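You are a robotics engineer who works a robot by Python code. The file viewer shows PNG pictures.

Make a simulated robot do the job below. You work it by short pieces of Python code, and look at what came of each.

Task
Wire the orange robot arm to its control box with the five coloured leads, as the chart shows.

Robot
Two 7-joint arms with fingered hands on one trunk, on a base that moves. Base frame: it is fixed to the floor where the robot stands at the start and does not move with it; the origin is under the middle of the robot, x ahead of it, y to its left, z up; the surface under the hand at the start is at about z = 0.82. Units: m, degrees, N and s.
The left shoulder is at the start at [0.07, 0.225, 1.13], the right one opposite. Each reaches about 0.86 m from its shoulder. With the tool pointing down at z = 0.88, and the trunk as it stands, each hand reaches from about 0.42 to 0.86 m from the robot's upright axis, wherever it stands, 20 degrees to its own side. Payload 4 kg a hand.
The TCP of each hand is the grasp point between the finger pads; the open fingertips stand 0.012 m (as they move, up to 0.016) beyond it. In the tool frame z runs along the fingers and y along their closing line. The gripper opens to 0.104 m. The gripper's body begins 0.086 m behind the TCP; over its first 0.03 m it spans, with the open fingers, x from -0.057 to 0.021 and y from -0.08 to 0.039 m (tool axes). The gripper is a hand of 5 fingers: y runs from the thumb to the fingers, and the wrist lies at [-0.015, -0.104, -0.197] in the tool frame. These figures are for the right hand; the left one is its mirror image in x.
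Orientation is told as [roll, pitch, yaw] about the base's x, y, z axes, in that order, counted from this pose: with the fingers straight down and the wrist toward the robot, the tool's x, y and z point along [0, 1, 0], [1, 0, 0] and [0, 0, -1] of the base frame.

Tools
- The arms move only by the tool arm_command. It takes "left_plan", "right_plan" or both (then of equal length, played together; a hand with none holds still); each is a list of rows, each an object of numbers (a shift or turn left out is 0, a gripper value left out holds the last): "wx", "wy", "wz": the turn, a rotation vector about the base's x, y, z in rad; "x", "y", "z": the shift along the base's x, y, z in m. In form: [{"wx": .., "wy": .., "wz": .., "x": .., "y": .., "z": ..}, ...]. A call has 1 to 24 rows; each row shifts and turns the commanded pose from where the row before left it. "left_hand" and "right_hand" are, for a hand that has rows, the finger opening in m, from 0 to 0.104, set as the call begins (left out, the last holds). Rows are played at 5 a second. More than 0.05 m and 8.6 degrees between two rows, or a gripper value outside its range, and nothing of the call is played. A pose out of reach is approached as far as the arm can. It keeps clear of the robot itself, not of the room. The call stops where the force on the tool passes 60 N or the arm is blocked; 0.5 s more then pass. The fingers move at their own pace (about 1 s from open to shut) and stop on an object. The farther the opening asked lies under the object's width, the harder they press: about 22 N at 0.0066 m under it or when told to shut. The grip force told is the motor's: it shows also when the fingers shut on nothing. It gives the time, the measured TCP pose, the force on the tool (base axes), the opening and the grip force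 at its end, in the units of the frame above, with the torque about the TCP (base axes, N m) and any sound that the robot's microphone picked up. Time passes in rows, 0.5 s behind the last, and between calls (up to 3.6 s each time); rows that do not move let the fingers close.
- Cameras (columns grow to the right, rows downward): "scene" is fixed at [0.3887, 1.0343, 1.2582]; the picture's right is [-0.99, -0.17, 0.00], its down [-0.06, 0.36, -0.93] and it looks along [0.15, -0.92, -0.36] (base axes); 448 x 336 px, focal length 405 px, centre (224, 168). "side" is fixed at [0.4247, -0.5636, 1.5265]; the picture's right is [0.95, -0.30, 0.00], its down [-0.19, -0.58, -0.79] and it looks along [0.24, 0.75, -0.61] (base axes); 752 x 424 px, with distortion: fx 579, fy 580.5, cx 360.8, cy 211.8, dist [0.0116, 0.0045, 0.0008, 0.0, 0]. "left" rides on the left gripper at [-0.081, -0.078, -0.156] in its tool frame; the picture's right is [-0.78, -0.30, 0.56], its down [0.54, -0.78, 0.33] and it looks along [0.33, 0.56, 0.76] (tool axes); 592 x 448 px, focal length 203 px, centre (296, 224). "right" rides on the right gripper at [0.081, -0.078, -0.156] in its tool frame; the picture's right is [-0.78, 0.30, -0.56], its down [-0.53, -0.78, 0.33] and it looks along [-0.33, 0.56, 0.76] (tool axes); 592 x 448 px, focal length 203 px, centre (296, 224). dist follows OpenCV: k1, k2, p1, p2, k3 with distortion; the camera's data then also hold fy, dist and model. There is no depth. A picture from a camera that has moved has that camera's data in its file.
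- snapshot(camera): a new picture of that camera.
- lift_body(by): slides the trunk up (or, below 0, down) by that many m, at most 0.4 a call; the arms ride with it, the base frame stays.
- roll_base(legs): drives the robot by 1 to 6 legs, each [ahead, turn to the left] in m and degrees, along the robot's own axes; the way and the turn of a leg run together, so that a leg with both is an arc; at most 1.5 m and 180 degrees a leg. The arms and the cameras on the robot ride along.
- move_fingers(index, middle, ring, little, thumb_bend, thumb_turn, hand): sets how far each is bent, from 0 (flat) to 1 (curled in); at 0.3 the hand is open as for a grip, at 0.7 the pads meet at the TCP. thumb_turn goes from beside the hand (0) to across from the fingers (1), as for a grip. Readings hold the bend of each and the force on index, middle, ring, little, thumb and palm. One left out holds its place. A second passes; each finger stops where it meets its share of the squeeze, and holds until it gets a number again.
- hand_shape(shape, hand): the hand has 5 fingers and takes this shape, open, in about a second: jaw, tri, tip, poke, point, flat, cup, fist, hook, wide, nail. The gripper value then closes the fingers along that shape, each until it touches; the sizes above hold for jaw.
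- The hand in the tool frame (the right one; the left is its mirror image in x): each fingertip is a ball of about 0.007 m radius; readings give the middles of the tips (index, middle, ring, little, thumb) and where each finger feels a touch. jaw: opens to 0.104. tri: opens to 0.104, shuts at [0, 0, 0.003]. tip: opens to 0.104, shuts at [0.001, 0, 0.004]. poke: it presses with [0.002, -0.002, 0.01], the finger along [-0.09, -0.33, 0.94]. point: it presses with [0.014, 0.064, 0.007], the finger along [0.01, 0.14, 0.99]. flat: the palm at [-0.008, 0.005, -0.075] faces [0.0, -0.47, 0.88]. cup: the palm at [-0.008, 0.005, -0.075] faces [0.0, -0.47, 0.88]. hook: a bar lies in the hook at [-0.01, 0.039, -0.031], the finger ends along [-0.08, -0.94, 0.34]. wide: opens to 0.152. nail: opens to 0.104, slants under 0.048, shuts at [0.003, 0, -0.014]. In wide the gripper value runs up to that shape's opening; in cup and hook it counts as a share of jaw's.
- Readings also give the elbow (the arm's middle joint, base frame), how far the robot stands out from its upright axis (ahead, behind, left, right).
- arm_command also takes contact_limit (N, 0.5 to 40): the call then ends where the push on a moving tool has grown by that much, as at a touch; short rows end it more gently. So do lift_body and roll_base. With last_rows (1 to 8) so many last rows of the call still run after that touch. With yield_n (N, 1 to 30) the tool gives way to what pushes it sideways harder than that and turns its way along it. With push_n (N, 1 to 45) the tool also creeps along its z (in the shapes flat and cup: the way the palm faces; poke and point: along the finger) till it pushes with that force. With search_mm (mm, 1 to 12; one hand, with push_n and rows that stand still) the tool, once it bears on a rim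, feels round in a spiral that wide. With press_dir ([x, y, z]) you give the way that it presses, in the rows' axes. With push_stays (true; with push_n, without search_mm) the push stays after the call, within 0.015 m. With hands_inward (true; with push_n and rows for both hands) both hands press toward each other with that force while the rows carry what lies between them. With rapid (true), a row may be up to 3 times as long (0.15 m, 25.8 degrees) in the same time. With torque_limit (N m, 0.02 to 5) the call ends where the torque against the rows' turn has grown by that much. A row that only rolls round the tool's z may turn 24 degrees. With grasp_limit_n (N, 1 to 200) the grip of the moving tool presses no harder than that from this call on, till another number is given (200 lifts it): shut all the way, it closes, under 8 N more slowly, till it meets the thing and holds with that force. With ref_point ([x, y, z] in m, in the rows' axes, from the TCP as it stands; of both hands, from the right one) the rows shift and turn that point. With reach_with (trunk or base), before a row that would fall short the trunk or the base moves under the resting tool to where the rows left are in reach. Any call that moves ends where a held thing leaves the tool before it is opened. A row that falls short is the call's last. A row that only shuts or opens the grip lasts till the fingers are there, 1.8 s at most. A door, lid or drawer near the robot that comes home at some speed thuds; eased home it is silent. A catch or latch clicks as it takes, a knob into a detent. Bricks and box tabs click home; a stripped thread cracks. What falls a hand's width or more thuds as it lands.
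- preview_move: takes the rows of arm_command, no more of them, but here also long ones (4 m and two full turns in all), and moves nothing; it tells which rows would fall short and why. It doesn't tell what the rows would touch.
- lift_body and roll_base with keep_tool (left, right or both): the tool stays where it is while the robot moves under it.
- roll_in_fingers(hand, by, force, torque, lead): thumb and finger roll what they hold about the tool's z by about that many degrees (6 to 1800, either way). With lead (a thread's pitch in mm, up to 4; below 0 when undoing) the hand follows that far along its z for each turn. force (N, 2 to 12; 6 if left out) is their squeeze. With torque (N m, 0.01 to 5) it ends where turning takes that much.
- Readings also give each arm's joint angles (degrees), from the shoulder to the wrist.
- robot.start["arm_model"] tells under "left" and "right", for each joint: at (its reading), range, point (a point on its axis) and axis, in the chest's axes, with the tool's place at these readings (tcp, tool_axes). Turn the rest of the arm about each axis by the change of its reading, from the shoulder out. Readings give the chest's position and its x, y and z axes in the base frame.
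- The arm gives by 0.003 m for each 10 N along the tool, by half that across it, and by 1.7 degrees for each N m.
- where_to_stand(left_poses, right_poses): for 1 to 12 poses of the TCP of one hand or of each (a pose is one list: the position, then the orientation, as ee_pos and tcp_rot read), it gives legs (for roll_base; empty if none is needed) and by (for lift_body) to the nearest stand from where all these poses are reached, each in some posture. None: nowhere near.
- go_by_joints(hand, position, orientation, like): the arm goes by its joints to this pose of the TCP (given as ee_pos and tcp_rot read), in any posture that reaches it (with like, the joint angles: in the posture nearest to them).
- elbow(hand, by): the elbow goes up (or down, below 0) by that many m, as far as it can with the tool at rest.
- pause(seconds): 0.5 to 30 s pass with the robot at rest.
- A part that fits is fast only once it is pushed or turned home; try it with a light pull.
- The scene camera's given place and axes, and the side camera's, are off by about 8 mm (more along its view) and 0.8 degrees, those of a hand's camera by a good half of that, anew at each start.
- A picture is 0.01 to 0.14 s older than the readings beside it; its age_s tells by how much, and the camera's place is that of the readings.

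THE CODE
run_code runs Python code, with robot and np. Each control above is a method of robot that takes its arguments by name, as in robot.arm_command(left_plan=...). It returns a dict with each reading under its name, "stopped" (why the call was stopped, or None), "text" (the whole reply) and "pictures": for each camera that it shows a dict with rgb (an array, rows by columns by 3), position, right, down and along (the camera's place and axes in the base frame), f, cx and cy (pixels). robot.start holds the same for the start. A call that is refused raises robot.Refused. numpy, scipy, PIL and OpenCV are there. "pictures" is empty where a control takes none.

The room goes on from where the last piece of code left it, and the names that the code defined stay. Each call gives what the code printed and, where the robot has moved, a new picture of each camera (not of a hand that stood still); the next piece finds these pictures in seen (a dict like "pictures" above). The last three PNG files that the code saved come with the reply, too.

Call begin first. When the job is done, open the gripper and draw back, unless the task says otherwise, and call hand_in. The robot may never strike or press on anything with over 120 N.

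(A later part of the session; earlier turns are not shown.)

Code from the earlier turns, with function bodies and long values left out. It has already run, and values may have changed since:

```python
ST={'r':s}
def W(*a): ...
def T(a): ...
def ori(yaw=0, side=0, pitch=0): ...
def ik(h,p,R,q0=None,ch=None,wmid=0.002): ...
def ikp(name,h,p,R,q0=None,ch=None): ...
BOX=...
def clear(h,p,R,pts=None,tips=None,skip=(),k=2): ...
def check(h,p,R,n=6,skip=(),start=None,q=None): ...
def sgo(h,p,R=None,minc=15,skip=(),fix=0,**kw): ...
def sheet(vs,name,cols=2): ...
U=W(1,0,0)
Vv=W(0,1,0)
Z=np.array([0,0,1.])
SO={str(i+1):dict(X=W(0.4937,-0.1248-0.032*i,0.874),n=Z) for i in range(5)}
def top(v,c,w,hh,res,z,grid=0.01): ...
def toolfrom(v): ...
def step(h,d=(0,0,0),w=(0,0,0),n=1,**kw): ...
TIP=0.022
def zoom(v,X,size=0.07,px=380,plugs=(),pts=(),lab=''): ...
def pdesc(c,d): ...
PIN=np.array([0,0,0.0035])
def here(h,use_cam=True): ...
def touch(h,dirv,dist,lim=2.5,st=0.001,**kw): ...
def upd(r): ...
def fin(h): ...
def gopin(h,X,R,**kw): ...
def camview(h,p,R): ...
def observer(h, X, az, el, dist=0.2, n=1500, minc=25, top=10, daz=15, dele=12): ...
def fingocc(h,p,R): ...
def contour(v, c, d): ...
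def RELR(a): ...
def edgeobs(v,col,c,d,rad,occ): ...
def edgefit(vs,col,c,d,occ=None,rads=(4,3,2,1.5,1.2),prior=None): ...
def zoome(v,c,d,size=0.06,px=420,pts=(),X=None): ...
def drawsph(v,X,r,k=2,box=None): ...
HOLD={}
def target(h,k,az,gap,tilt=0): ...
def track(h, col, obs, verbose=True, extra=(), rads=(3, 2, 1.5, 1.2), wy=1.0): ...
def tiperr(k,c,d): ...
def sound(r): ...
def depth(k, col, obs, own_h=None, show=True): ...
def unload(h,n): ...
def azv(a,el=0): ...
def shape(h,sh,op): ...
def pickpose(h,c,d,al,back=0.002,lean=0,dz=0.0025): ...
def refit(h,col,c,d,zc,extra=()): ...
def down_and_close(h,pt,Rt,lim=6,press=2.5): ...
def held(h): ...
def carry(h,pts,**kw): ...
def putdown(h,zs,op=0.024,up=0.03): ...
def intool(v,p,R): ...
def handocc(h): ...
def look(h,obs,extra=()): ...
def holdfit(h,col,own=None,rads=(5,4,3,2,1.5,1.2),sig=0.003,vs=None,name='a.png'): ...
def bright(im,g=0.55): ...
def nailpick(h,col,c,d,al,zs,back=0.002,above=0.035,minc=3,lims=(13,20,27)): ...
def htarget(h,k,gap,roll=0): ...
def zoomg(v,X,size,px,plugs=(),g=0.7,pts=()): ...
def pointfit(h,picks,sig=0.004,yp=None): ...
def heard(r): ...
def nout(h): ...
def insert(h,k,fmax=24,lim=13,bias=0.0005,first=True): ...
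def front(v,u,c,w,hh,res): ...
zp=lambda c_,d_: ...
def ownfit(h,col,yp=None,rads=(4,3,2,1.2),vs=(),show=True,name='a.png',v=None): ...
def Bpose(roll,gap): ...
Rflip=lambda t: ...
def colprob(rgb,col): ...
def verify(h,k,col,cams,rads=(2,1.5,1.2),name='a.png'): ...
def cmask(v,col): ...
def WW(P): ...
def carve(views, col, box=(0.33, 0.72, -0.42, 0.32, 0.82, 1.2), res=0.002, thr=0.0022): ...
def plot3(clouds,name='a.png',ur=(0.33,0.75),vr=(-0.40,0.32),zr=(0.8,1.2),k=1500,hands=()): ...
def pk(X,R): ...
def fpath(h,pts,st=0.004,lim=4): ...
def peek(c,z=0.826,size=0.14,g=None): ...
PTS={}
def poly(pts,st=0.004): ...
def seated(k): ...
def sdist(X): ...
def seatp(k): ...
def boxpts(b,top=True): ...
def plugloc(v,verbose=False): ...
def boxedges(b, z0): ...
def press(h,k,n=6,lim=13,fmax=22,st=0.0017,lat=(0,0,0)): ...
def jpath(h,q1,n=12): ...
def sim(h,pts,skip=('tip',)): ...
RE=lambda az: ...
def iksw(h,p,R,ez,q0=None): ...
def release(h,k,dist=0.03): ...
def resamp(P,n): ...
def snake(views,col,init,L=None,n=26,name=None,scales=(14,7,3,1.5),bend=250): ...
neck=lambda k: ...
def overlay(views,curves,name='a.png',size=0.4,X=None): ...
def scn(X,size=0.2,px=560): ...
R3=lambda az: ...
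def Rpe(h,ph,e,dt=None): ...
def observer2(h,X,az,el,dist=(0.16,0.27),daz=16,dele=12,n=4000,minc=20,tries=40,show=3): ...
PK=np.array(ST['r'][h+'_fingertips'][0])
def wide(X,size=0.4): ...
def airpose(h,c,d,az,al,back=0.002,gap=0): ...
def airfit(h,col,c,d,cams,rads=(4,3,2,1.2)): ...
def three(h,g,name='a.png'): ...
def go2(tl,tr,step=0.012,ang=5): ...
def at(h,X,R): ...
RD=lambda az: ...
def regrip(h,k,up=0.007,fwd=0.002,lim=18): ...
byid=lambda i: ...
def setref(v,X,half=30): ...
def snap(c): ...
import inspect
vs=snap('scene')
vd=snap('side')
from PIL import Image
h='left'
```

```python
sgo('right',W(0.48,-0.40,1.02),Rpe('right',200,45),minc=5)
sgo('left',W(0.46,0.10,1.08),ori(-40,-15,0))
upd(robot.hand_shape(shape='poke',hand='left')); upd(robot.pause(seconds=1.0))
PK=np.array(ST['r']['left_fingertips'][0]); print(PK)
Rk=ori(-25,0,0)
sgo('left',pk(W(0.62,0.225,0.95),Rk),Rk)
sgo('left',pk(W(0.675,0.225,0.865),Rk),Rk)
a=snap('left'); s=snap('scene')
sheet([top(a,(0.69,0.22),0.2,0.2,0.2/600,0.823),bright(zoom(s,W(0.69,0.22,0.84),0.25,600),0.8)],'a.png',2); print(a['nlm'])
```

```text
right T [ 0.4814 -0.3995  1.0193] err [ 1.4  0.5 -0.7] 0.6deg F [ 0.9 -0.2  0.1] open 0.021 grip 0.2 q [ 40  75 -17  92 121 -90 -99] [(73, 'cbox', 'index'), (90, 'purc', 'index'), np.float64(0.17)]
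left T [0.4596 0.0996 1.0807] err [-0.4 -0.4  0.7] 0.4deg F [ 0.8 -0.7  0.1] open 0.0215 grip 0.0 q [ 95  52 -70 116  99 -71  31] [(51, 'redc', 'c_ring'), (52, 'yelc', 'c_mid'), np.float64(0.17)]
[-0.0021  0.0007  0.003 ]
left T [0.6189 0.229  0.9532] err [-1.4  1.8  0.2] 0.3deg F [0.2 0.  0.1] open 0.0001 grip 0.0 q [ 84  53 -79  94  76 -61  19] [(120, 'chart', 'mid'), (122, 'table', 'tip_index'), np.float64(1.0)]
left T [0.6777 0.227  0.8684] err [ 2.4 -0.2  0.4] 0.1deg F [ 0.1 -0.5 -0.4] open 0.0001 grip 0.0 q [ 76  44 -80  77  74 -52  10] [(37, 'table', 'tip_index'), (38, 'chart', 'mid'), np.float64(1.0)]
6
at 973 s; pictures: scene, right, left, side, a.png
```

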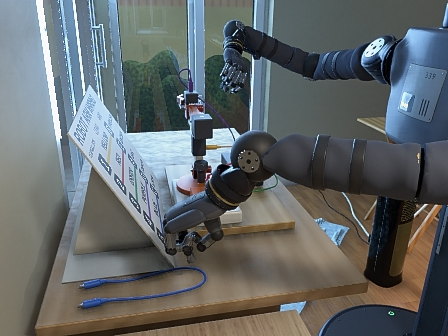

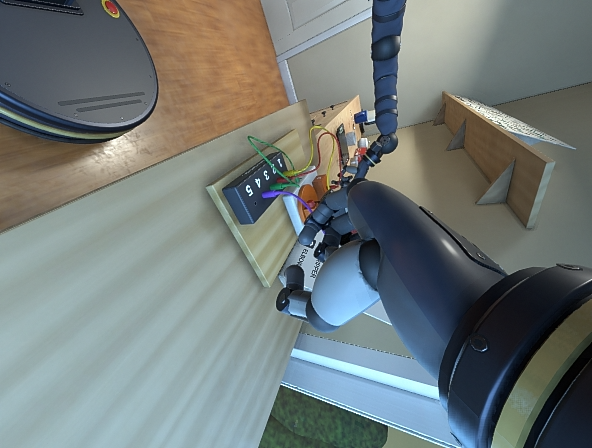

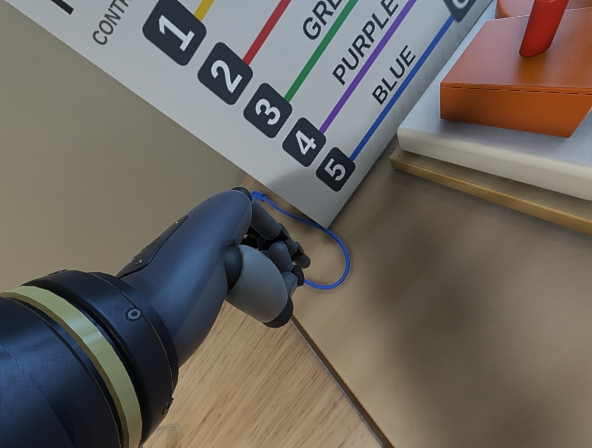

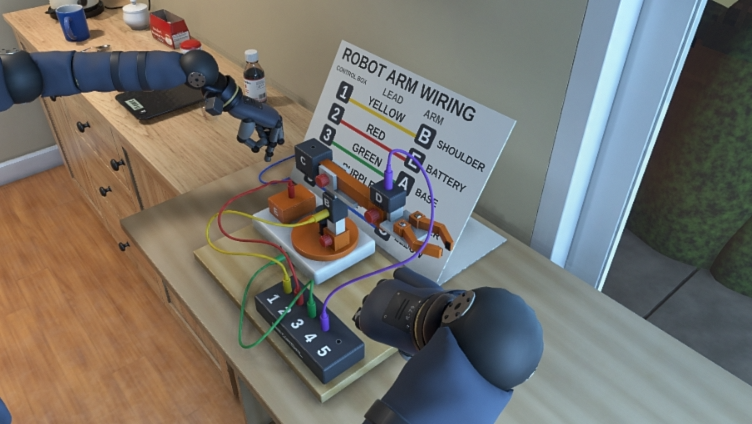

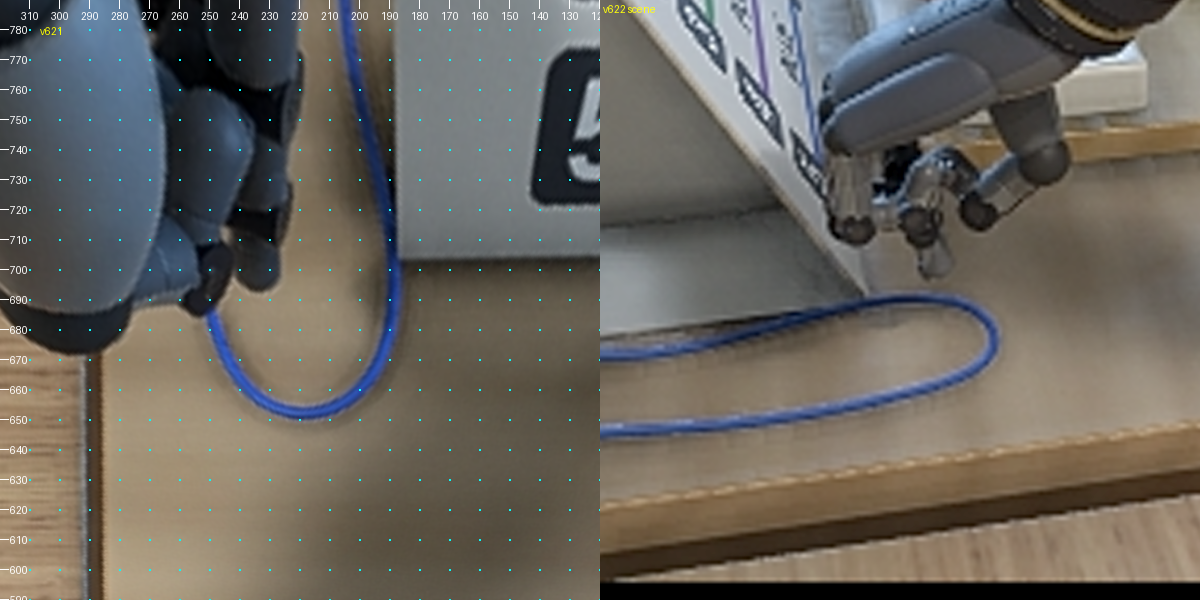

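```python
h='left'
fpath(h,[W(0.672,0.220,0.834)])
touch(h,-Z,0.012,lim=2.0,st=0.0008); p,R=here(h); print('touch',T(p+R@PK),ST['r'][h+'_wrist_force'])
zt=(p+R@PK)[2]
step(h,Z*0.0012,n=1)
p,R=here(h); zf=(p+R@PK)[2]; print(zf)
fpath(h,[W(0.60,0.226,zf)])
a=snap('left'); s=snap('scene')
sheet([top(a,(0.66,0.21),0.24,0.24,0.24/600,0.823),bright(zoom(s,W(0.69,0.22,0.84),0.32,600),0.8)],'a.png',2); print(a['nlm'])
```

```text
finger [0.6717 0.2204 0.8336] F [ 0.   0.  -0.2] [0.0, 0.1, 0.0, 0.0, 0.0, 0.0]
STOPPED: stopped in row 9 (left hand): the force on the tool changed by as much as was asked; the commanded pose now lies on the row's line, as far along as th
touch [0.6719 0.2201 0.8286] [0.8, -0.3, 1.5]
0.8293756491323631
finger [0.6008 0.2256 0.8299] F [-0.2  0.3  0.7] [0.1, 0.0, 0.0, 0.0, 0.0, 0.0]
4
at 983 s; pictures: scene, left, side, a.png
```

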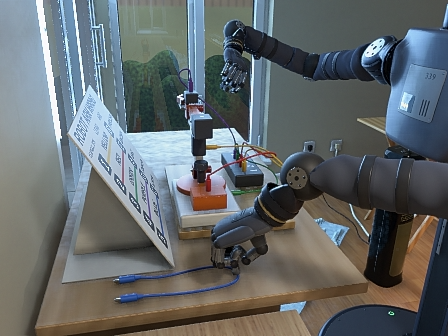

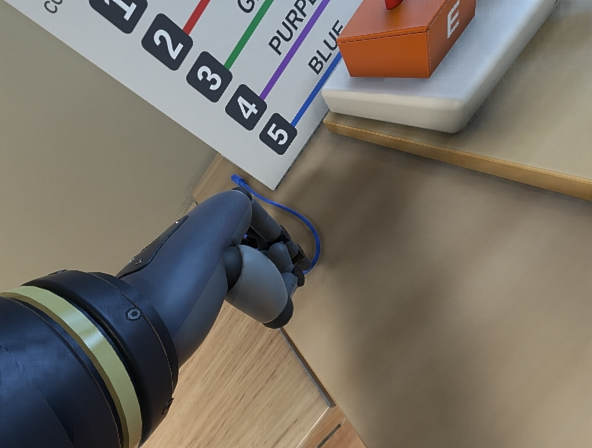

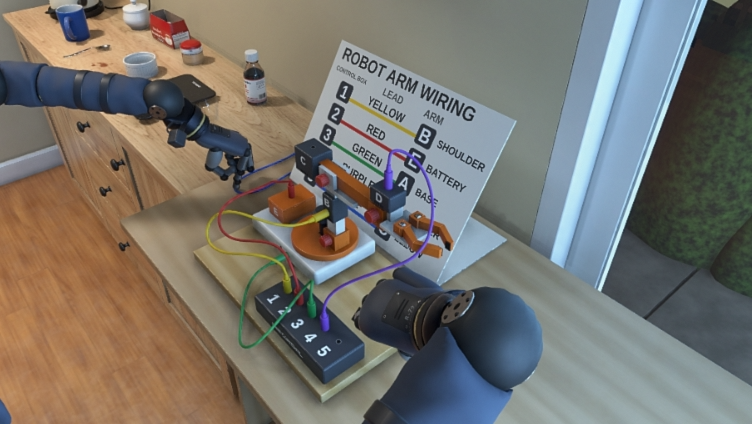

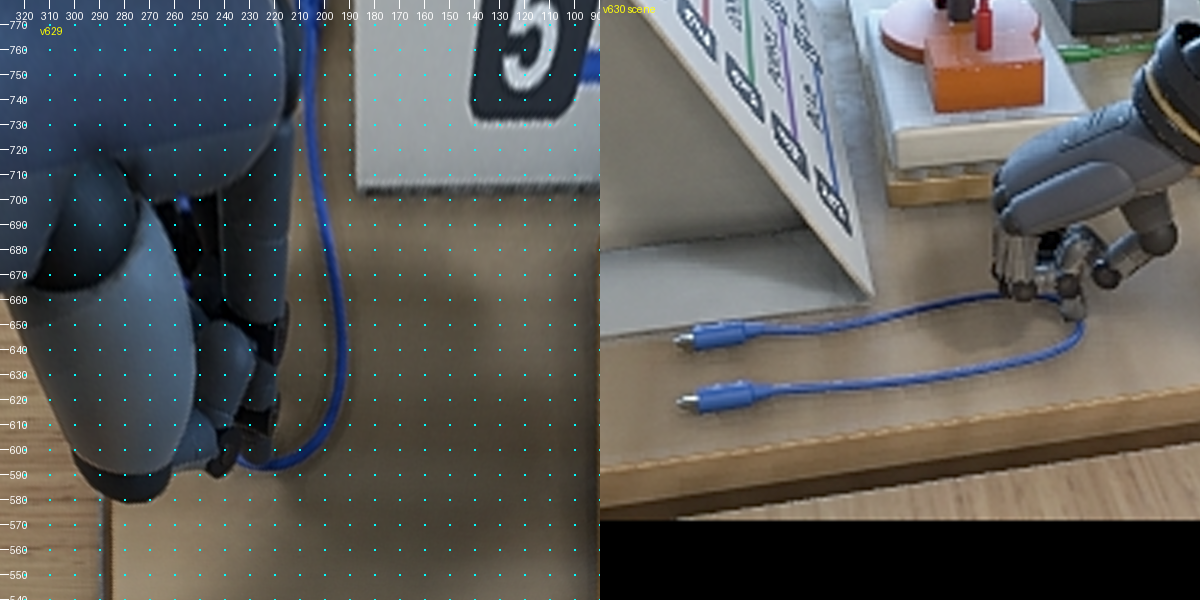

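```python
print(check(h,pk(W(0.405,0.225,zf),Rk),Rk,skip=('tip',)))
fpath(h,[W(0.50,0.218,zf-0.0003)])
fpath(h,[W(0.408,0.228,zf-0.0003)])
a=snap('left'); s=snap('scene')
sheet([top(a,(0.52,0.21),0.3,0.3,0.3/600,0.823),top(s,(0.52,0.21),0.3,0.3,0.3/600,0.823)],'a.png',2); print(a['nlm'])
```

```text
([(15, 'table', 'mid'), (55, 'counter', 'little'), np.float64(0.67)], 7, np.float64(0.0), array([ 35.,  75., -55., 137.,  44., -57.,  41.]))
finger [0.4991 0.2176 0.83  ] F [ 0.8 -0.1  0.4] [0.0, 0.0, 0.0, 0.0, 0.1, 0.0]
finger [0.4086 0.2272 0.8299] F [ 0.5 -0.1  0.6] [0.0, 0.0, 0.0, 0.0, 0.0, 0.0]
8
at 994 s; pictures: scene, left, side, a.png
```

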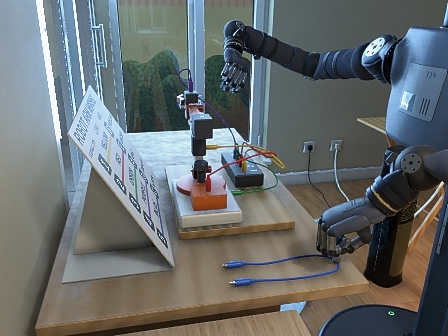

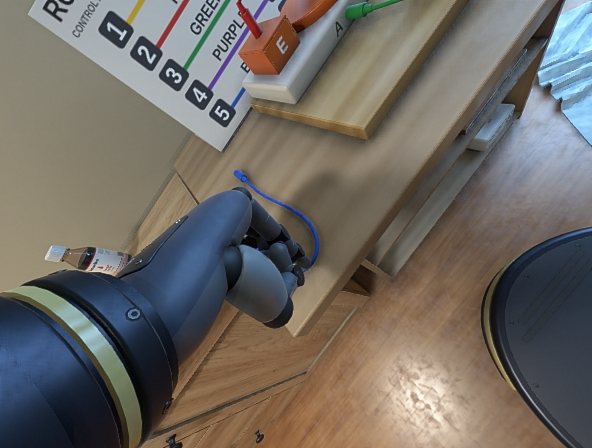

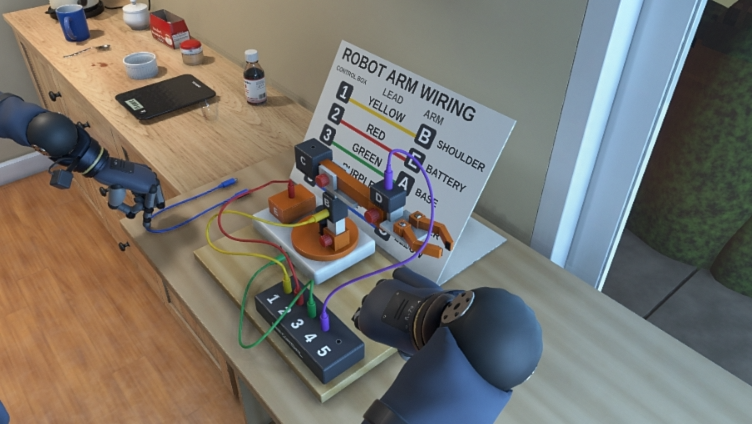

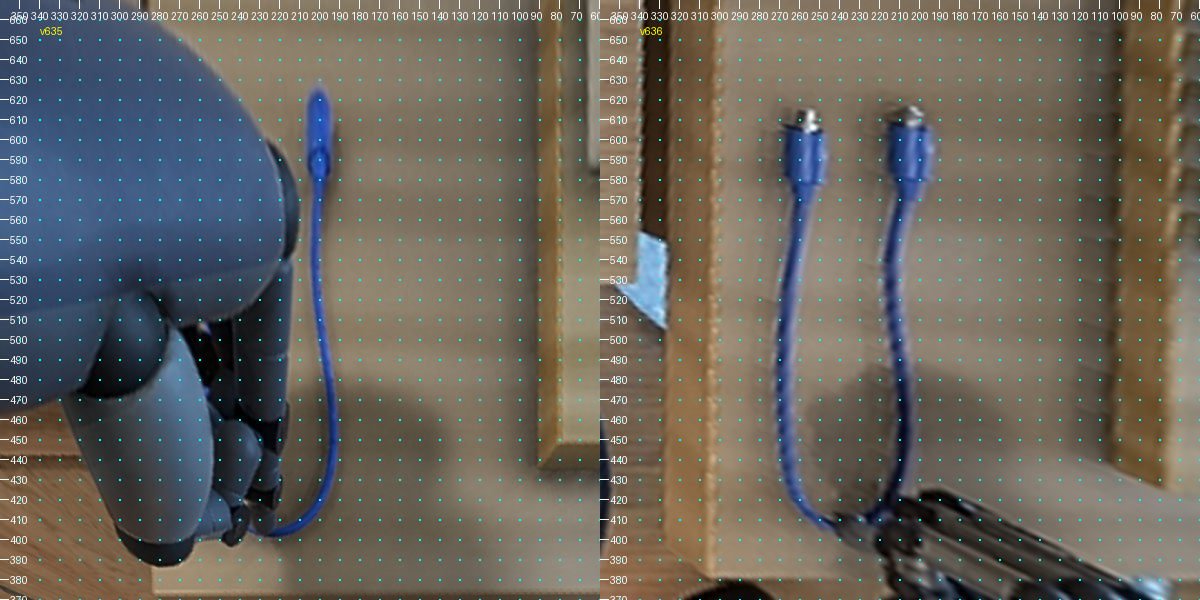

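```python
step(h,U*0.008,n=2); step(h,Z*0.035,n=4)
sgo(h,pk(W(0.600,0.224,0.865),Rk),Rk,skip=('tip',))
a=snap('left'); s=snap('scene')
sheet([top(a,(0.58,0.21),0.16,0.16,0.16/600,0.826),top(s,(0.58,0.21),0.16,0.16,0.16/600,0.826)],'a.png',2); print(a['nlm'])
for az in (-20,-30,-45):
    p,R=pickpose('left',W(0.585,0.155,0.826),azv(az,0),64)
    p=p+R@(PIN-np.array([-0.0025,-0.0007,-0.0147]))
    q,e,mg,pts=ik('left',p,R)
    print(az,q.round(0),round(mg),e,clear('left',p,R,pts,skip=('tip','index','mid','ring','little'),k=4))
```

```text
left T [0.599  0.2267 0.8702] err [-1.3  0.5  2.2] 0.5deg F [-0.1 -0.1  0.4] open 0.0001 grip 0.0 q [ 73  54 -77  99  66 -56  23] [(51, 'table', 'mid'), (82, 'counter', 'mid'), np.float64(0.17)]
8
-20 [  49.   27.  -63.  102.   10. -107.  130.] 8 0.003264111626105598 [(3, 'table', 'thumb'), (26, 'yelc', 'wrist'), (31, 'redc', 'wrist'), (32, 'board', 'thumb')]
-30 [ 50.  32. -66. 106.  13. -99. 126.] 16 0.002350165233916143 [(3, 'table', 'thumb'), (36, 'board', 'thumb'), (38, 'redc', 'cam'), (43, 'base', 'thumb')]
-45 [ 45.  37. -60. 109.  15. -87. 111.] 28 0.006038381186156334 [(3, 'table', 'thumb'), (43, 'board', 'thumb'), (51, 'redc', 'cam'), (52, 'base', 'thumb')]
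at 997 s; pictures: scene, left, side, a.png
```

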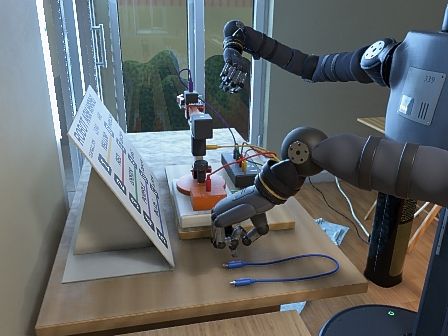

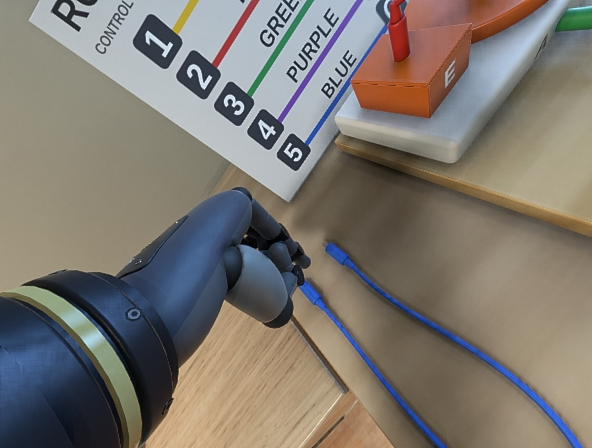

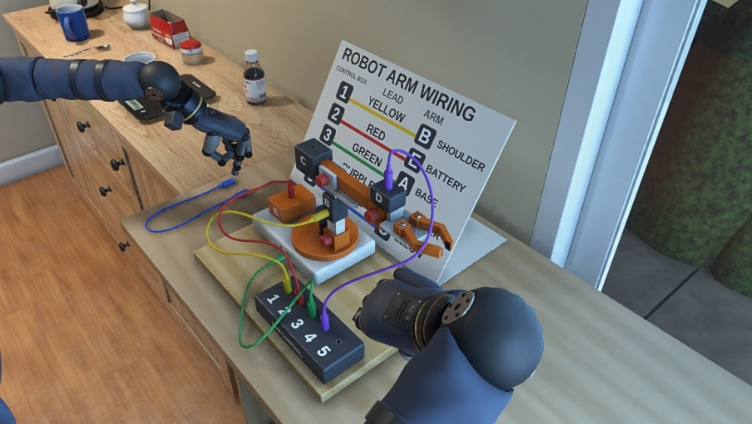

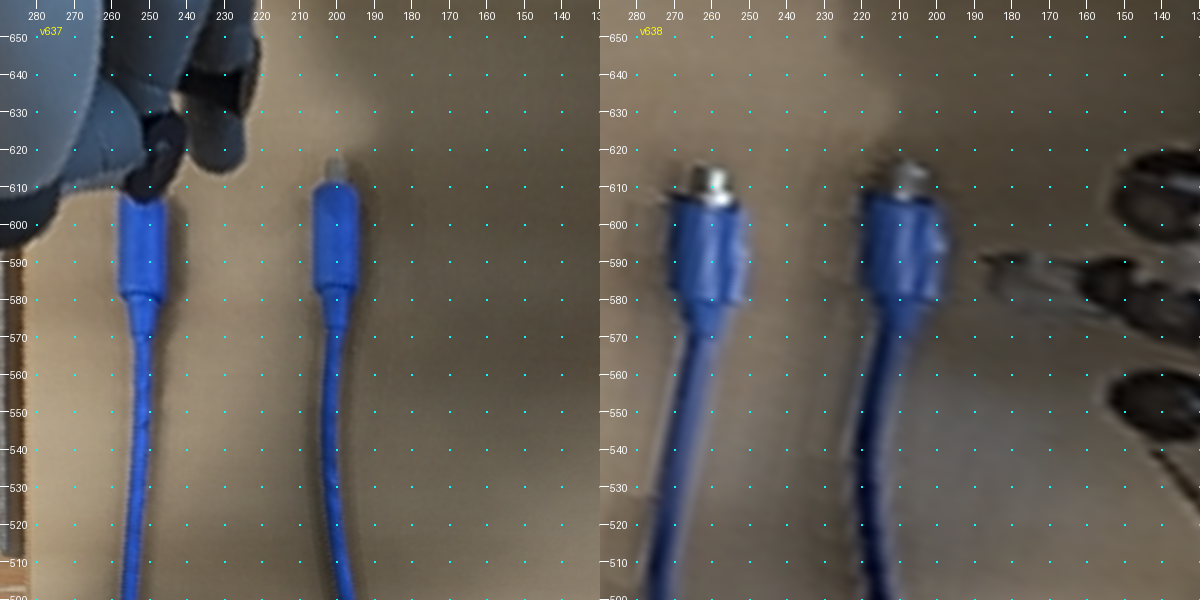

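```python
fpath(h,[W(0.606,0.223,0.8305)])
fpath(h,[W(0.606,0.205,0.8305),W(0.604,0.190,0.8305),W(0.600,0.175,0.8305)])
a=snap('left'); s=snap('scene')
sheet([top(a,(0.56,0.19),0.2,0.2,0.2/600,0.826),top(s,(0.56,0.19),0.2,0.2,0.2/600,0.826)],'a.png',2); print(a['nlm'])
```

```text
finger [0.6061 0.2224 0.8294] F [ 0.3 -0.4 -0.3] [0.0, 0.0, 0.1, 0.0, 0.0, 0.0]
finger [0.6001 0.175  0.8302] F [ 0.6  0.4 -0.7] [0.1, 0.1, 0.1, 0.0, 0.0, 0.0]
7
at 1003 s; pictures: scene, left, side, a.png
```

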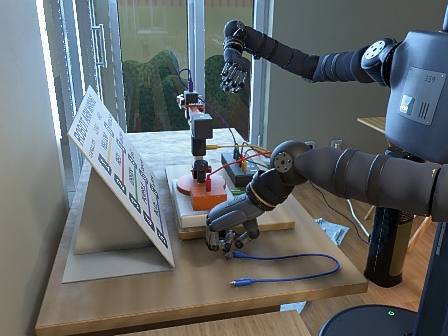

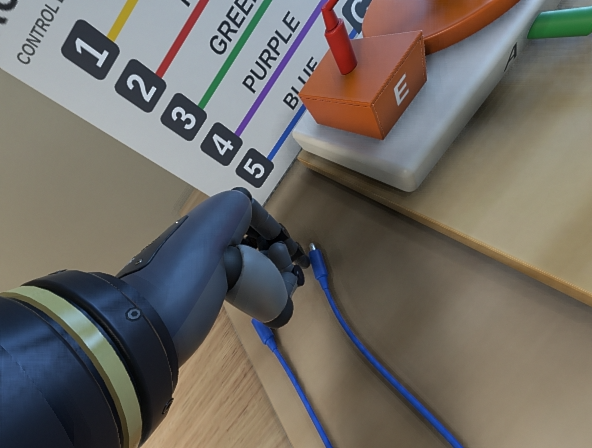

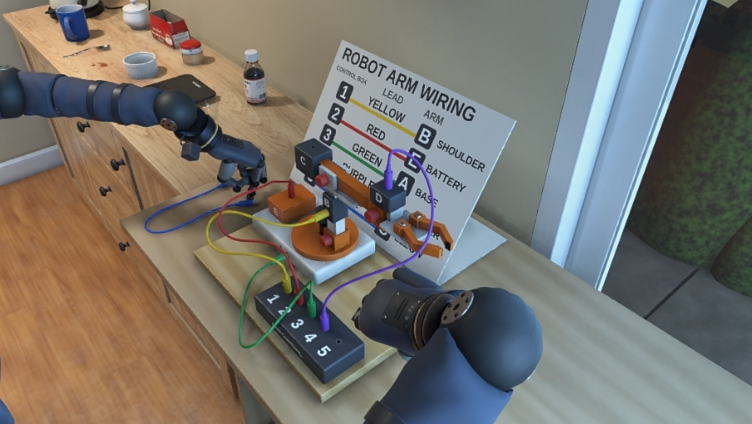

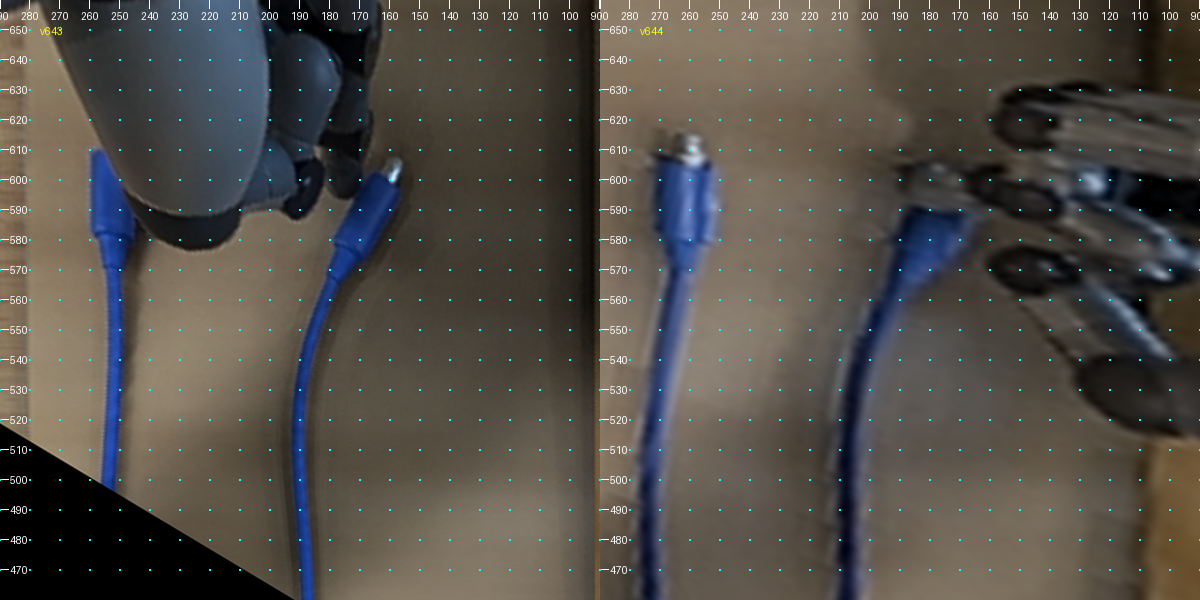

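```python
fpath(h,[W(0.596,0.163,0.8305),W(0.587,0.152,0.8305)])
step(h,W(0.006,0.006,0),n=2); step(h,Z*0.05,n=4)
a=snap('left'); s=snap('scene')
sheet([top(a,(0.56,0.17),0.2,0.2,0.2/600,0.826),top(s,(0.56,0.17),0.2,0.2,0.2/600,0.826)],'a.png',2); print(a['nlm'])
```

```text
finger [0.5873 0.1516 0.8312] F [-0.5 -0.4  0.8] [0.1, 0.1, 0.1, 0.0, 0.0, 0.1]
13
at 1008 s; pictures: scene, left, side, a.png
```

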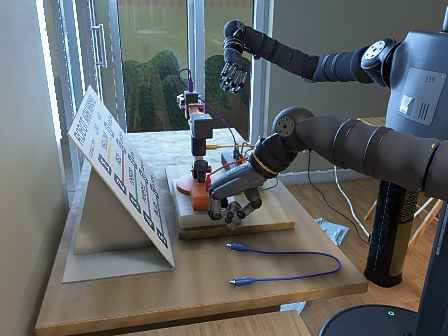

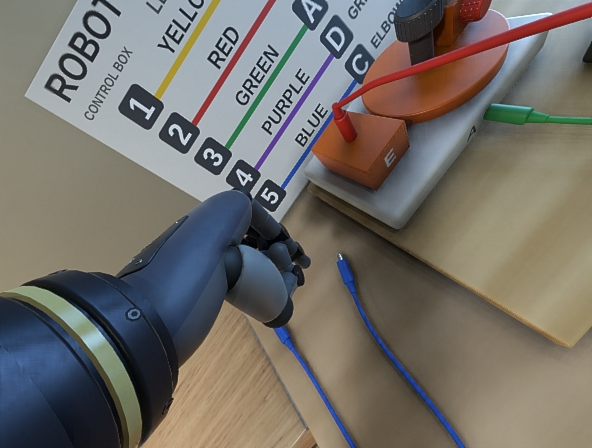

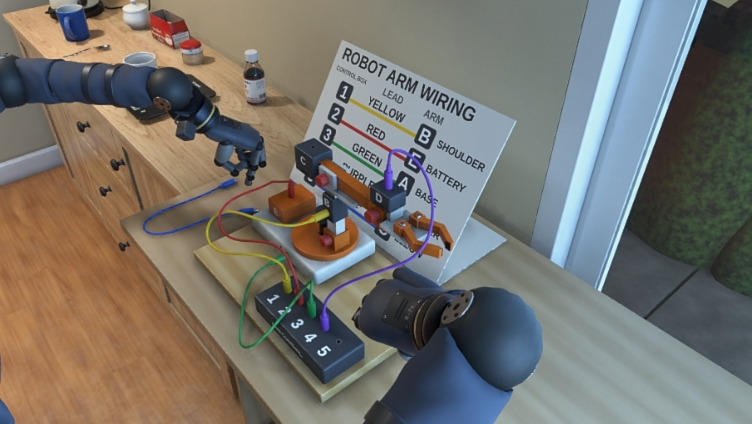

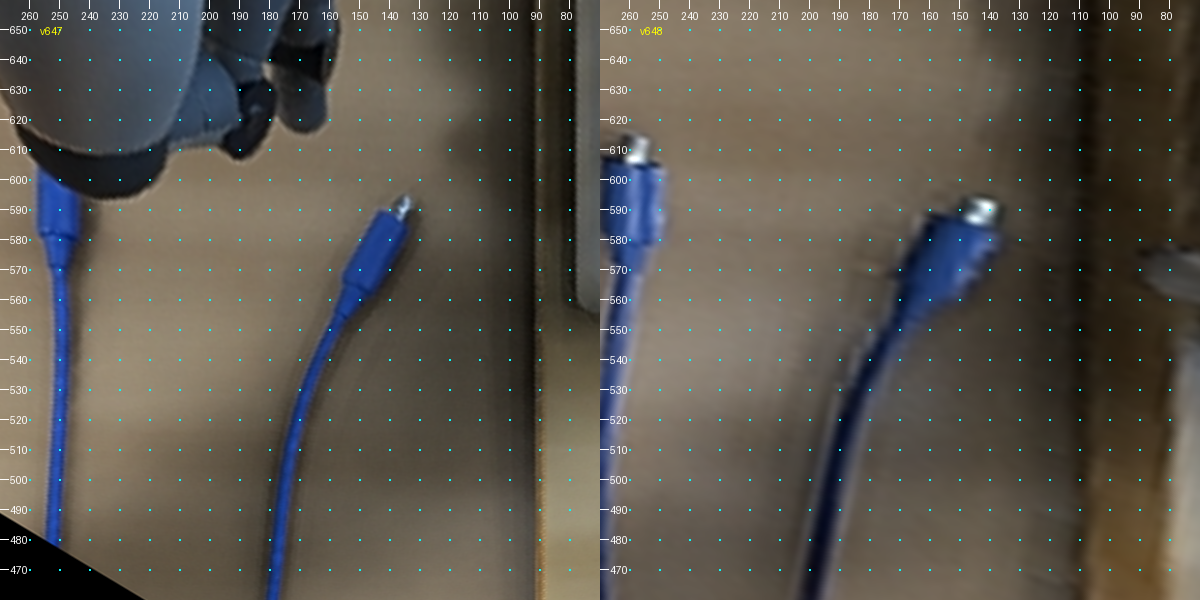

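```python
step(h,Z*0.02+Vv*0.02,n=2)
shape(h,'nail',0.022); upd(robot.pause(seconds=0.5)); fin(h)
c=W(0.576,0.1445,0.826); d=azv(-32,0)
c,d,info=edgefit([a],'blue',c,d,None,rads=(4,3,2,1.2),prior=lambda c_,d_:np.r_[(c_[2]-0.826)/0.0003,d_[2]/0.03])
print(pdesc(c,d),info)
zoome(a,c,d,0.06,500).save('a.png')
pt,Rt=pickpose(h,c,d,64)
q,e,mg,pts=ik(h,pt,Rt); print(q.round(0),e,mg,clear(h,pt,Rt,pts,skip=('tip',),k=6))
print(check(h,pt+Z*0.05,Rt,skip=('tip',)))
```

```text
t 1012.7 left open 0.0223 grip 0.0 ff [0.0, 0.1, 0.0, 0.0, 0.1, 0.0] tips [[-2.8, 17.6, -14.0], [-1.4, -18.7, -14.9]] F [ 0.1 -0.4  0.6] touch None
c [0.575  0.1452 0.826 ] d [ 0.875 -0.483 -0.001] az -28.9 el -0.1 n [66] med 0.14 tipsd 0.32mm angsd 0.7 bias [-0.14]
[  47.   30.  -63.  107.   10. -102.  125.] 0.011278993862026201 12.705627143964364 [(5, 'table', 'index'), (11, 'board', 'thumb'), (22, 'base', 'thumb'), (31, 'redc', 'cam'), (37, 'yelc', 'wrist'), (45, 'E', 'thumb')]
([(26, 'base', 'thumb'), (42, 'board', 'thumb'), np.float64(1.0)], 13, np.float64(0.0), array([  70.,   35.,  -83.,  110.,   30., -102.,  139.]))
at 1013 s; pictures: scene, left, side, a.png
```

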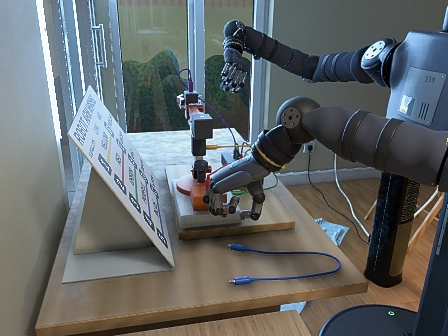

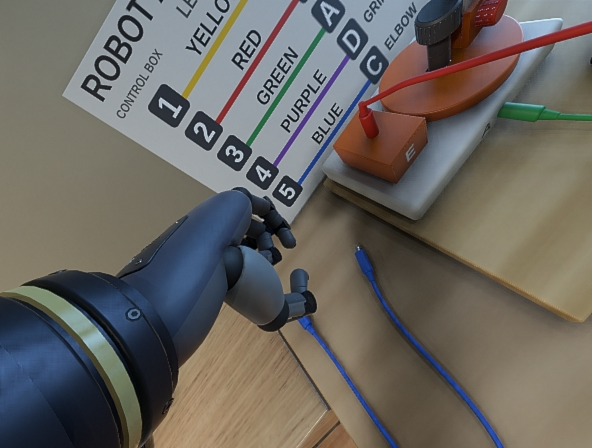

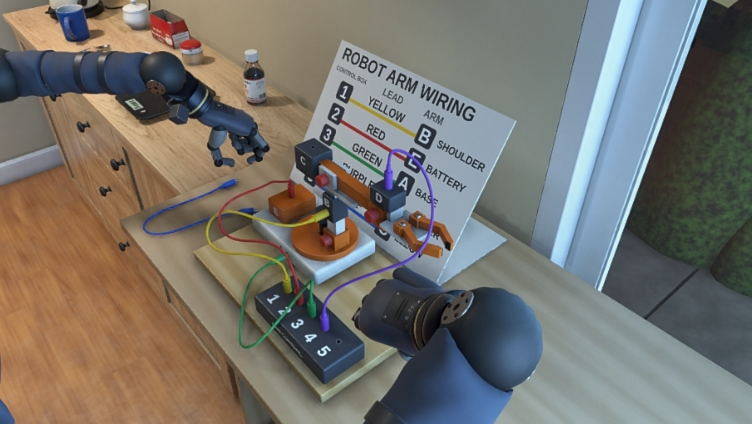

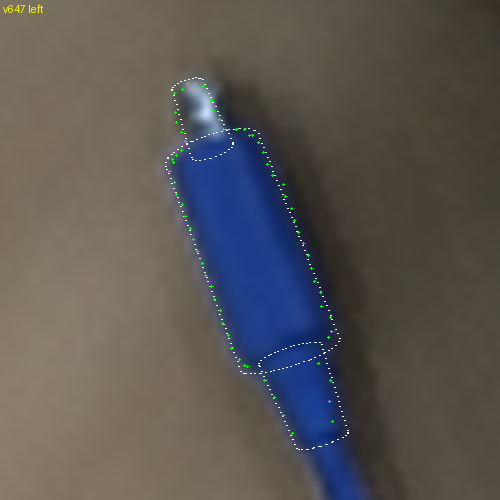

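```python
cB,dB=c.copy(),d.copy()
sgo(h,pt+Z*0.07+Vv*0.02,Rt,minc=10,skip=('tip',),ang=6)
sgo(h,pt+Z*0.035,Rt,minc=8,skip=('tip',),step=0.015)
a=snap(h); s=snap('scene'); sd=snap('side')
sheet([bright(zoom(a,cB,0.1,560,[(cB,dB)]),0.8),bright(zoom(s,cB+Z*0.06,0.3,560),0.8),zoom(sd,cB+Z*0.06,0.35,560)],'a.png',3); print(a['nlm'])
```

```text
left T [0.5779 0.1653 0.8837] err [ 0.7  0.6 -0.5] 0.3deg F [ 0.4  0.7 -0.3] open 0.0223 grip 0.1 q [  61   36  -69  113   25 -105  129] [(54, 'base', 'thumb'), (63, 'E', 'thumb'), np.float64(1.0)]
left T [0.576  0.1452 0.848 ] err [-1.2  0.5 -1.2] 0.4deg F [ 0.5  0.5 -1.1] open 0.0223 grip 0.1 q [  59   33  -73  110   21 -104  133] [(22, 'base', 'thumb'), (28, 'board', 'thumb'), np.float64(1.0)]
3
at 1017 s; pictures: scene, left, side, a.png
```

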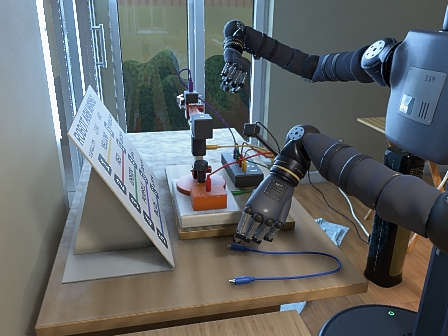

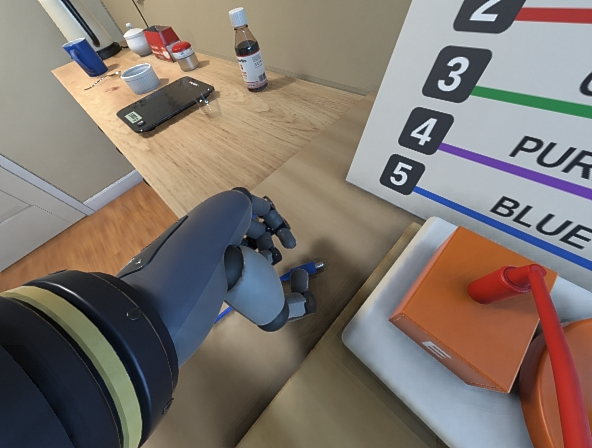

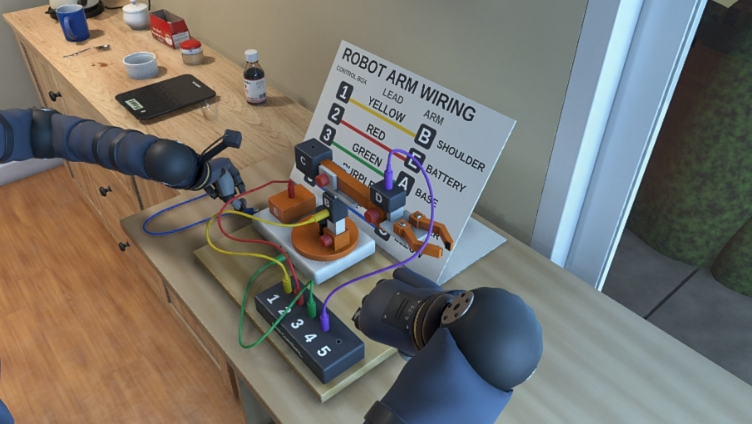

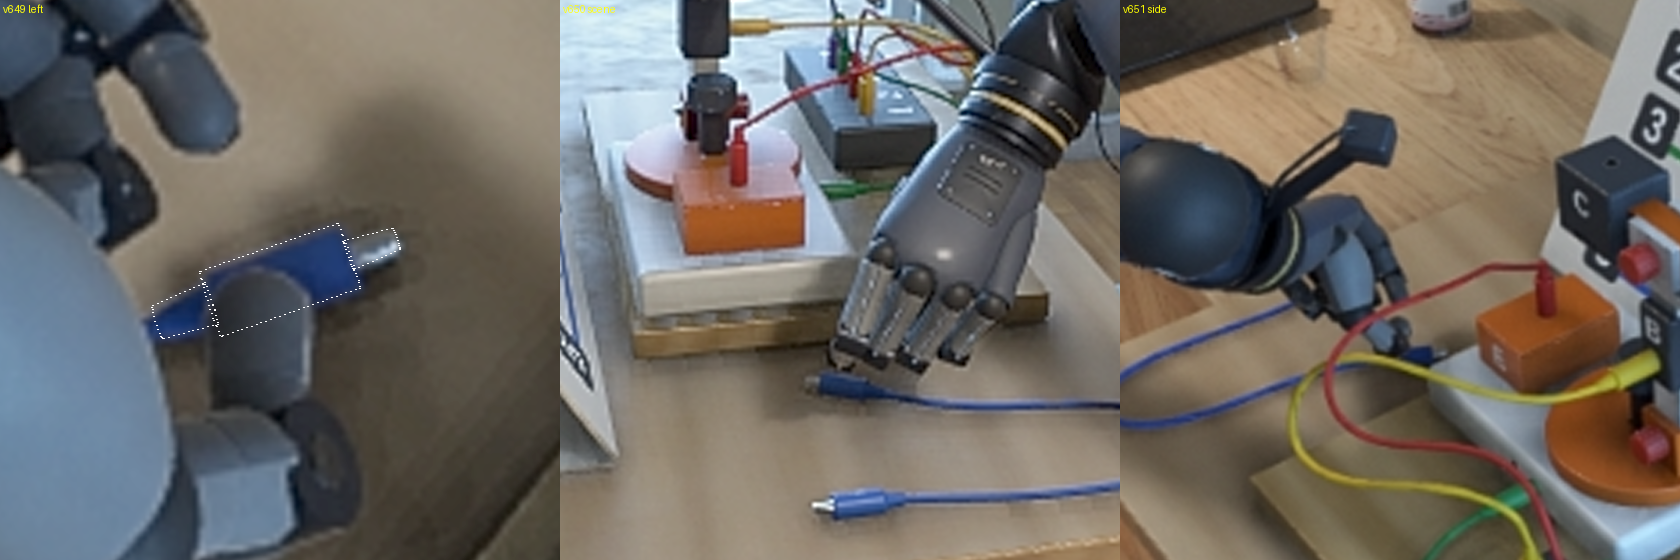

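```python
nailpick(h,'blue',cB,dB,64,0.82,above=0.03,lims=(10,13))
```

```text
left T [0.5782 0.1442 0.8452] err [ 1.  -0.5  1. ] 0.4deg F [-0.9  0.4 -0.1] open 0.0223 grip 0.0 q [  59   33  -73  109   21 -104  132] [(22, 'base', 'thumb'), (27, 'board', 'thumb'), np.float64(0.17)]
left T [0.5761 0.1449 0.8302] err [-1.1  0.2  0. ] 0.3deg F [-0.8 -0.1  0.4] open 0.0223 grip 0.1 q [  57   33  -73  108   20 -102  133] [(14, 'board', 'thumb'), (21, 'table', 'index'), np.float64(1.0)]
refit c [0.5757 0.1466 0.8222] d [ 0.88  -0.475 -0.002] az -28.4 el -0.1 moved [ 0.7  1.4 -3.8] n [55, 26] med 0.17 tipsd 0.69mm angsd 0.7 bias [0.29 0.31] lm 3
servo left left over mm [ 0.2  0.4 -0. ] deg 0.2 lm 2
STOPPED: stopped in row 8 (left hand): the force on the tool changed by as much as was asked; the commanded pose now lies on the row's line, as far along as th
t 1021.3 left open 0.0223 grip 0.1 ff [0.0, 0.0, 0.0, 0.0, 2.0, 0.1] tips [[-2.8, 17.6, -14.0], [-2.3, -19.4, -14.9]] F [0.1 0.8 2.1] touch [None, None, None, None, [2.0, -20.9, -6.6]]
pinch z over target mm [-0.6 -0.   3.7]
t 1023.6 left open 0.0071 grip 5.7 ff [5.3, 0.0, 0.0, 0.0, 5.6, 0.0] tips [[-3.3, 8.7, -13.3], [-2.9, -12.5, -15.9]] F [0.6 0.5 2.7] touch [[-2.9, 5.5, -13.1], None, None, None, [-1.5, -9.1, -13.3]]
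t 1024.5 left open 0.0071 grip 3.2 ff [3.1, 0.0, 0.0, 0.0, 2.9, 0.1] tips [[-3.3, 8.7, -13.3], [-1.4, -13.2, -14.5]] F [-0.2  0.1 -1.3] touch [[-3.3, 3.9, -14.7], None, None, None, [-1.3, -7.8, -14.1]]
t 1026.2 left open 0.0057 grip 5.9 ff [5.2, 0.1, 0.0, 0.0, 5.0, 0.0] tips [[-3.3, 7.9, -13.6], [-2.2, -12.3, -14.4]] F [ 0.3 -0.3 -0.3] touch [[-3.0, 3.9, -13.1], None, None, None, [-2.4, -7.3, -12.7]]
hold [-2.2 -0.1 -8.3] [-0.897  0.003  0.441]
at 1026 s; pictures: scene, left, side, a.png
```

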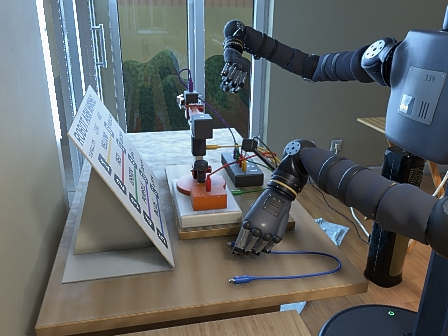

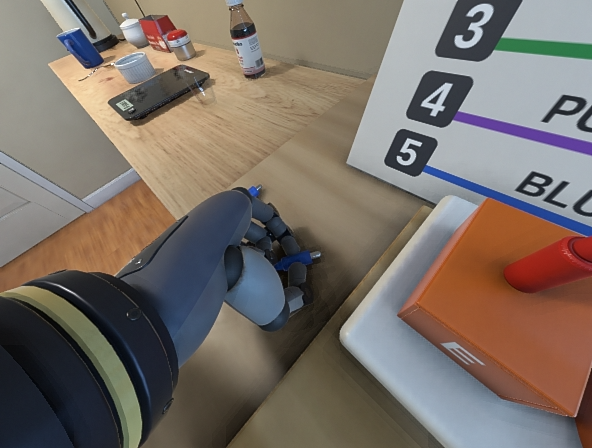

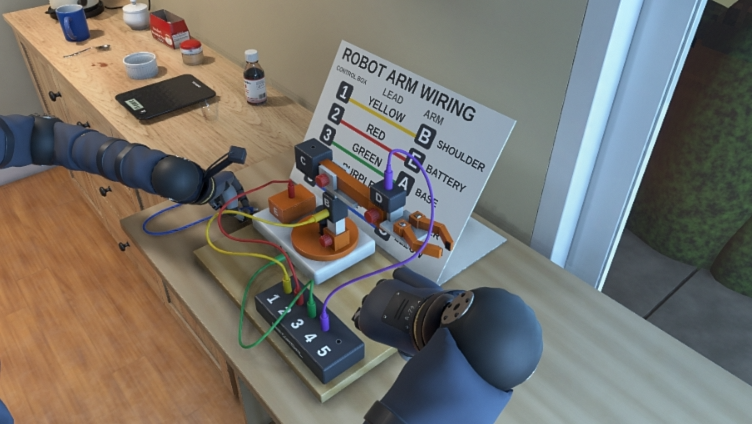

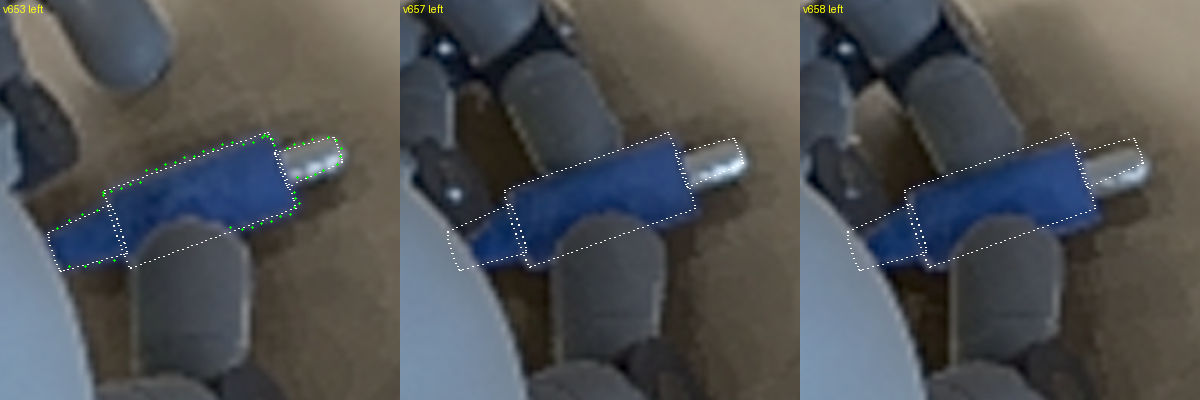

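```python
step(h,(0,0,0),n=3,grasp_limit_n=13); fin(h)
step(h,Z*0.03,n=5); fin(h)
own=snap(h); p,R=toolfrom(own); ct,dt=HOLD[h]
s=snap('scene'); sd=snap('side')
sheet([bright(zoom(own,p+R@ct,0.06,500,[(p+R@ct,R@dt)]),0.7),bright(zoom(s,p+R@ct,0.12,500,[(p+R@ct,R@dt)]),0.8),zoom(sd,p+R@ct,0.1,500,[(p+R@ct,R@dt)])],'a.png',3); print(own['nlm'])
```

```text
t 1029.9 left open 0.0056 grip 6.1 ff [5.2, 0.1, 0.0, 0.0, 5.0, 0.0] tips [[-3.3, 7.9, -13.6], [-2.2, -12.3, -14.4]] F [-0.1  0.2 -0.3] touch [[-3.0, 4.9, -13.9], None, None, None, [-2.6, -8.2, -13.1]]
t 1031.4 left open 0.0056 grip 5.9 ff [5.4, 0.0, 0.0, 0.0, 5.0, 0.0] tips [[-3.3, 7.9, -13.6], [-2.2, -12.3, -14.4]] F [ 0.4  0.2 -0.3] touch [[-3.2, 4.2, -12.7], None, None, None, [-2.0, -7.2, -12.5]]
3
at 1031 s; pictures: scene, left, side, a.png
```

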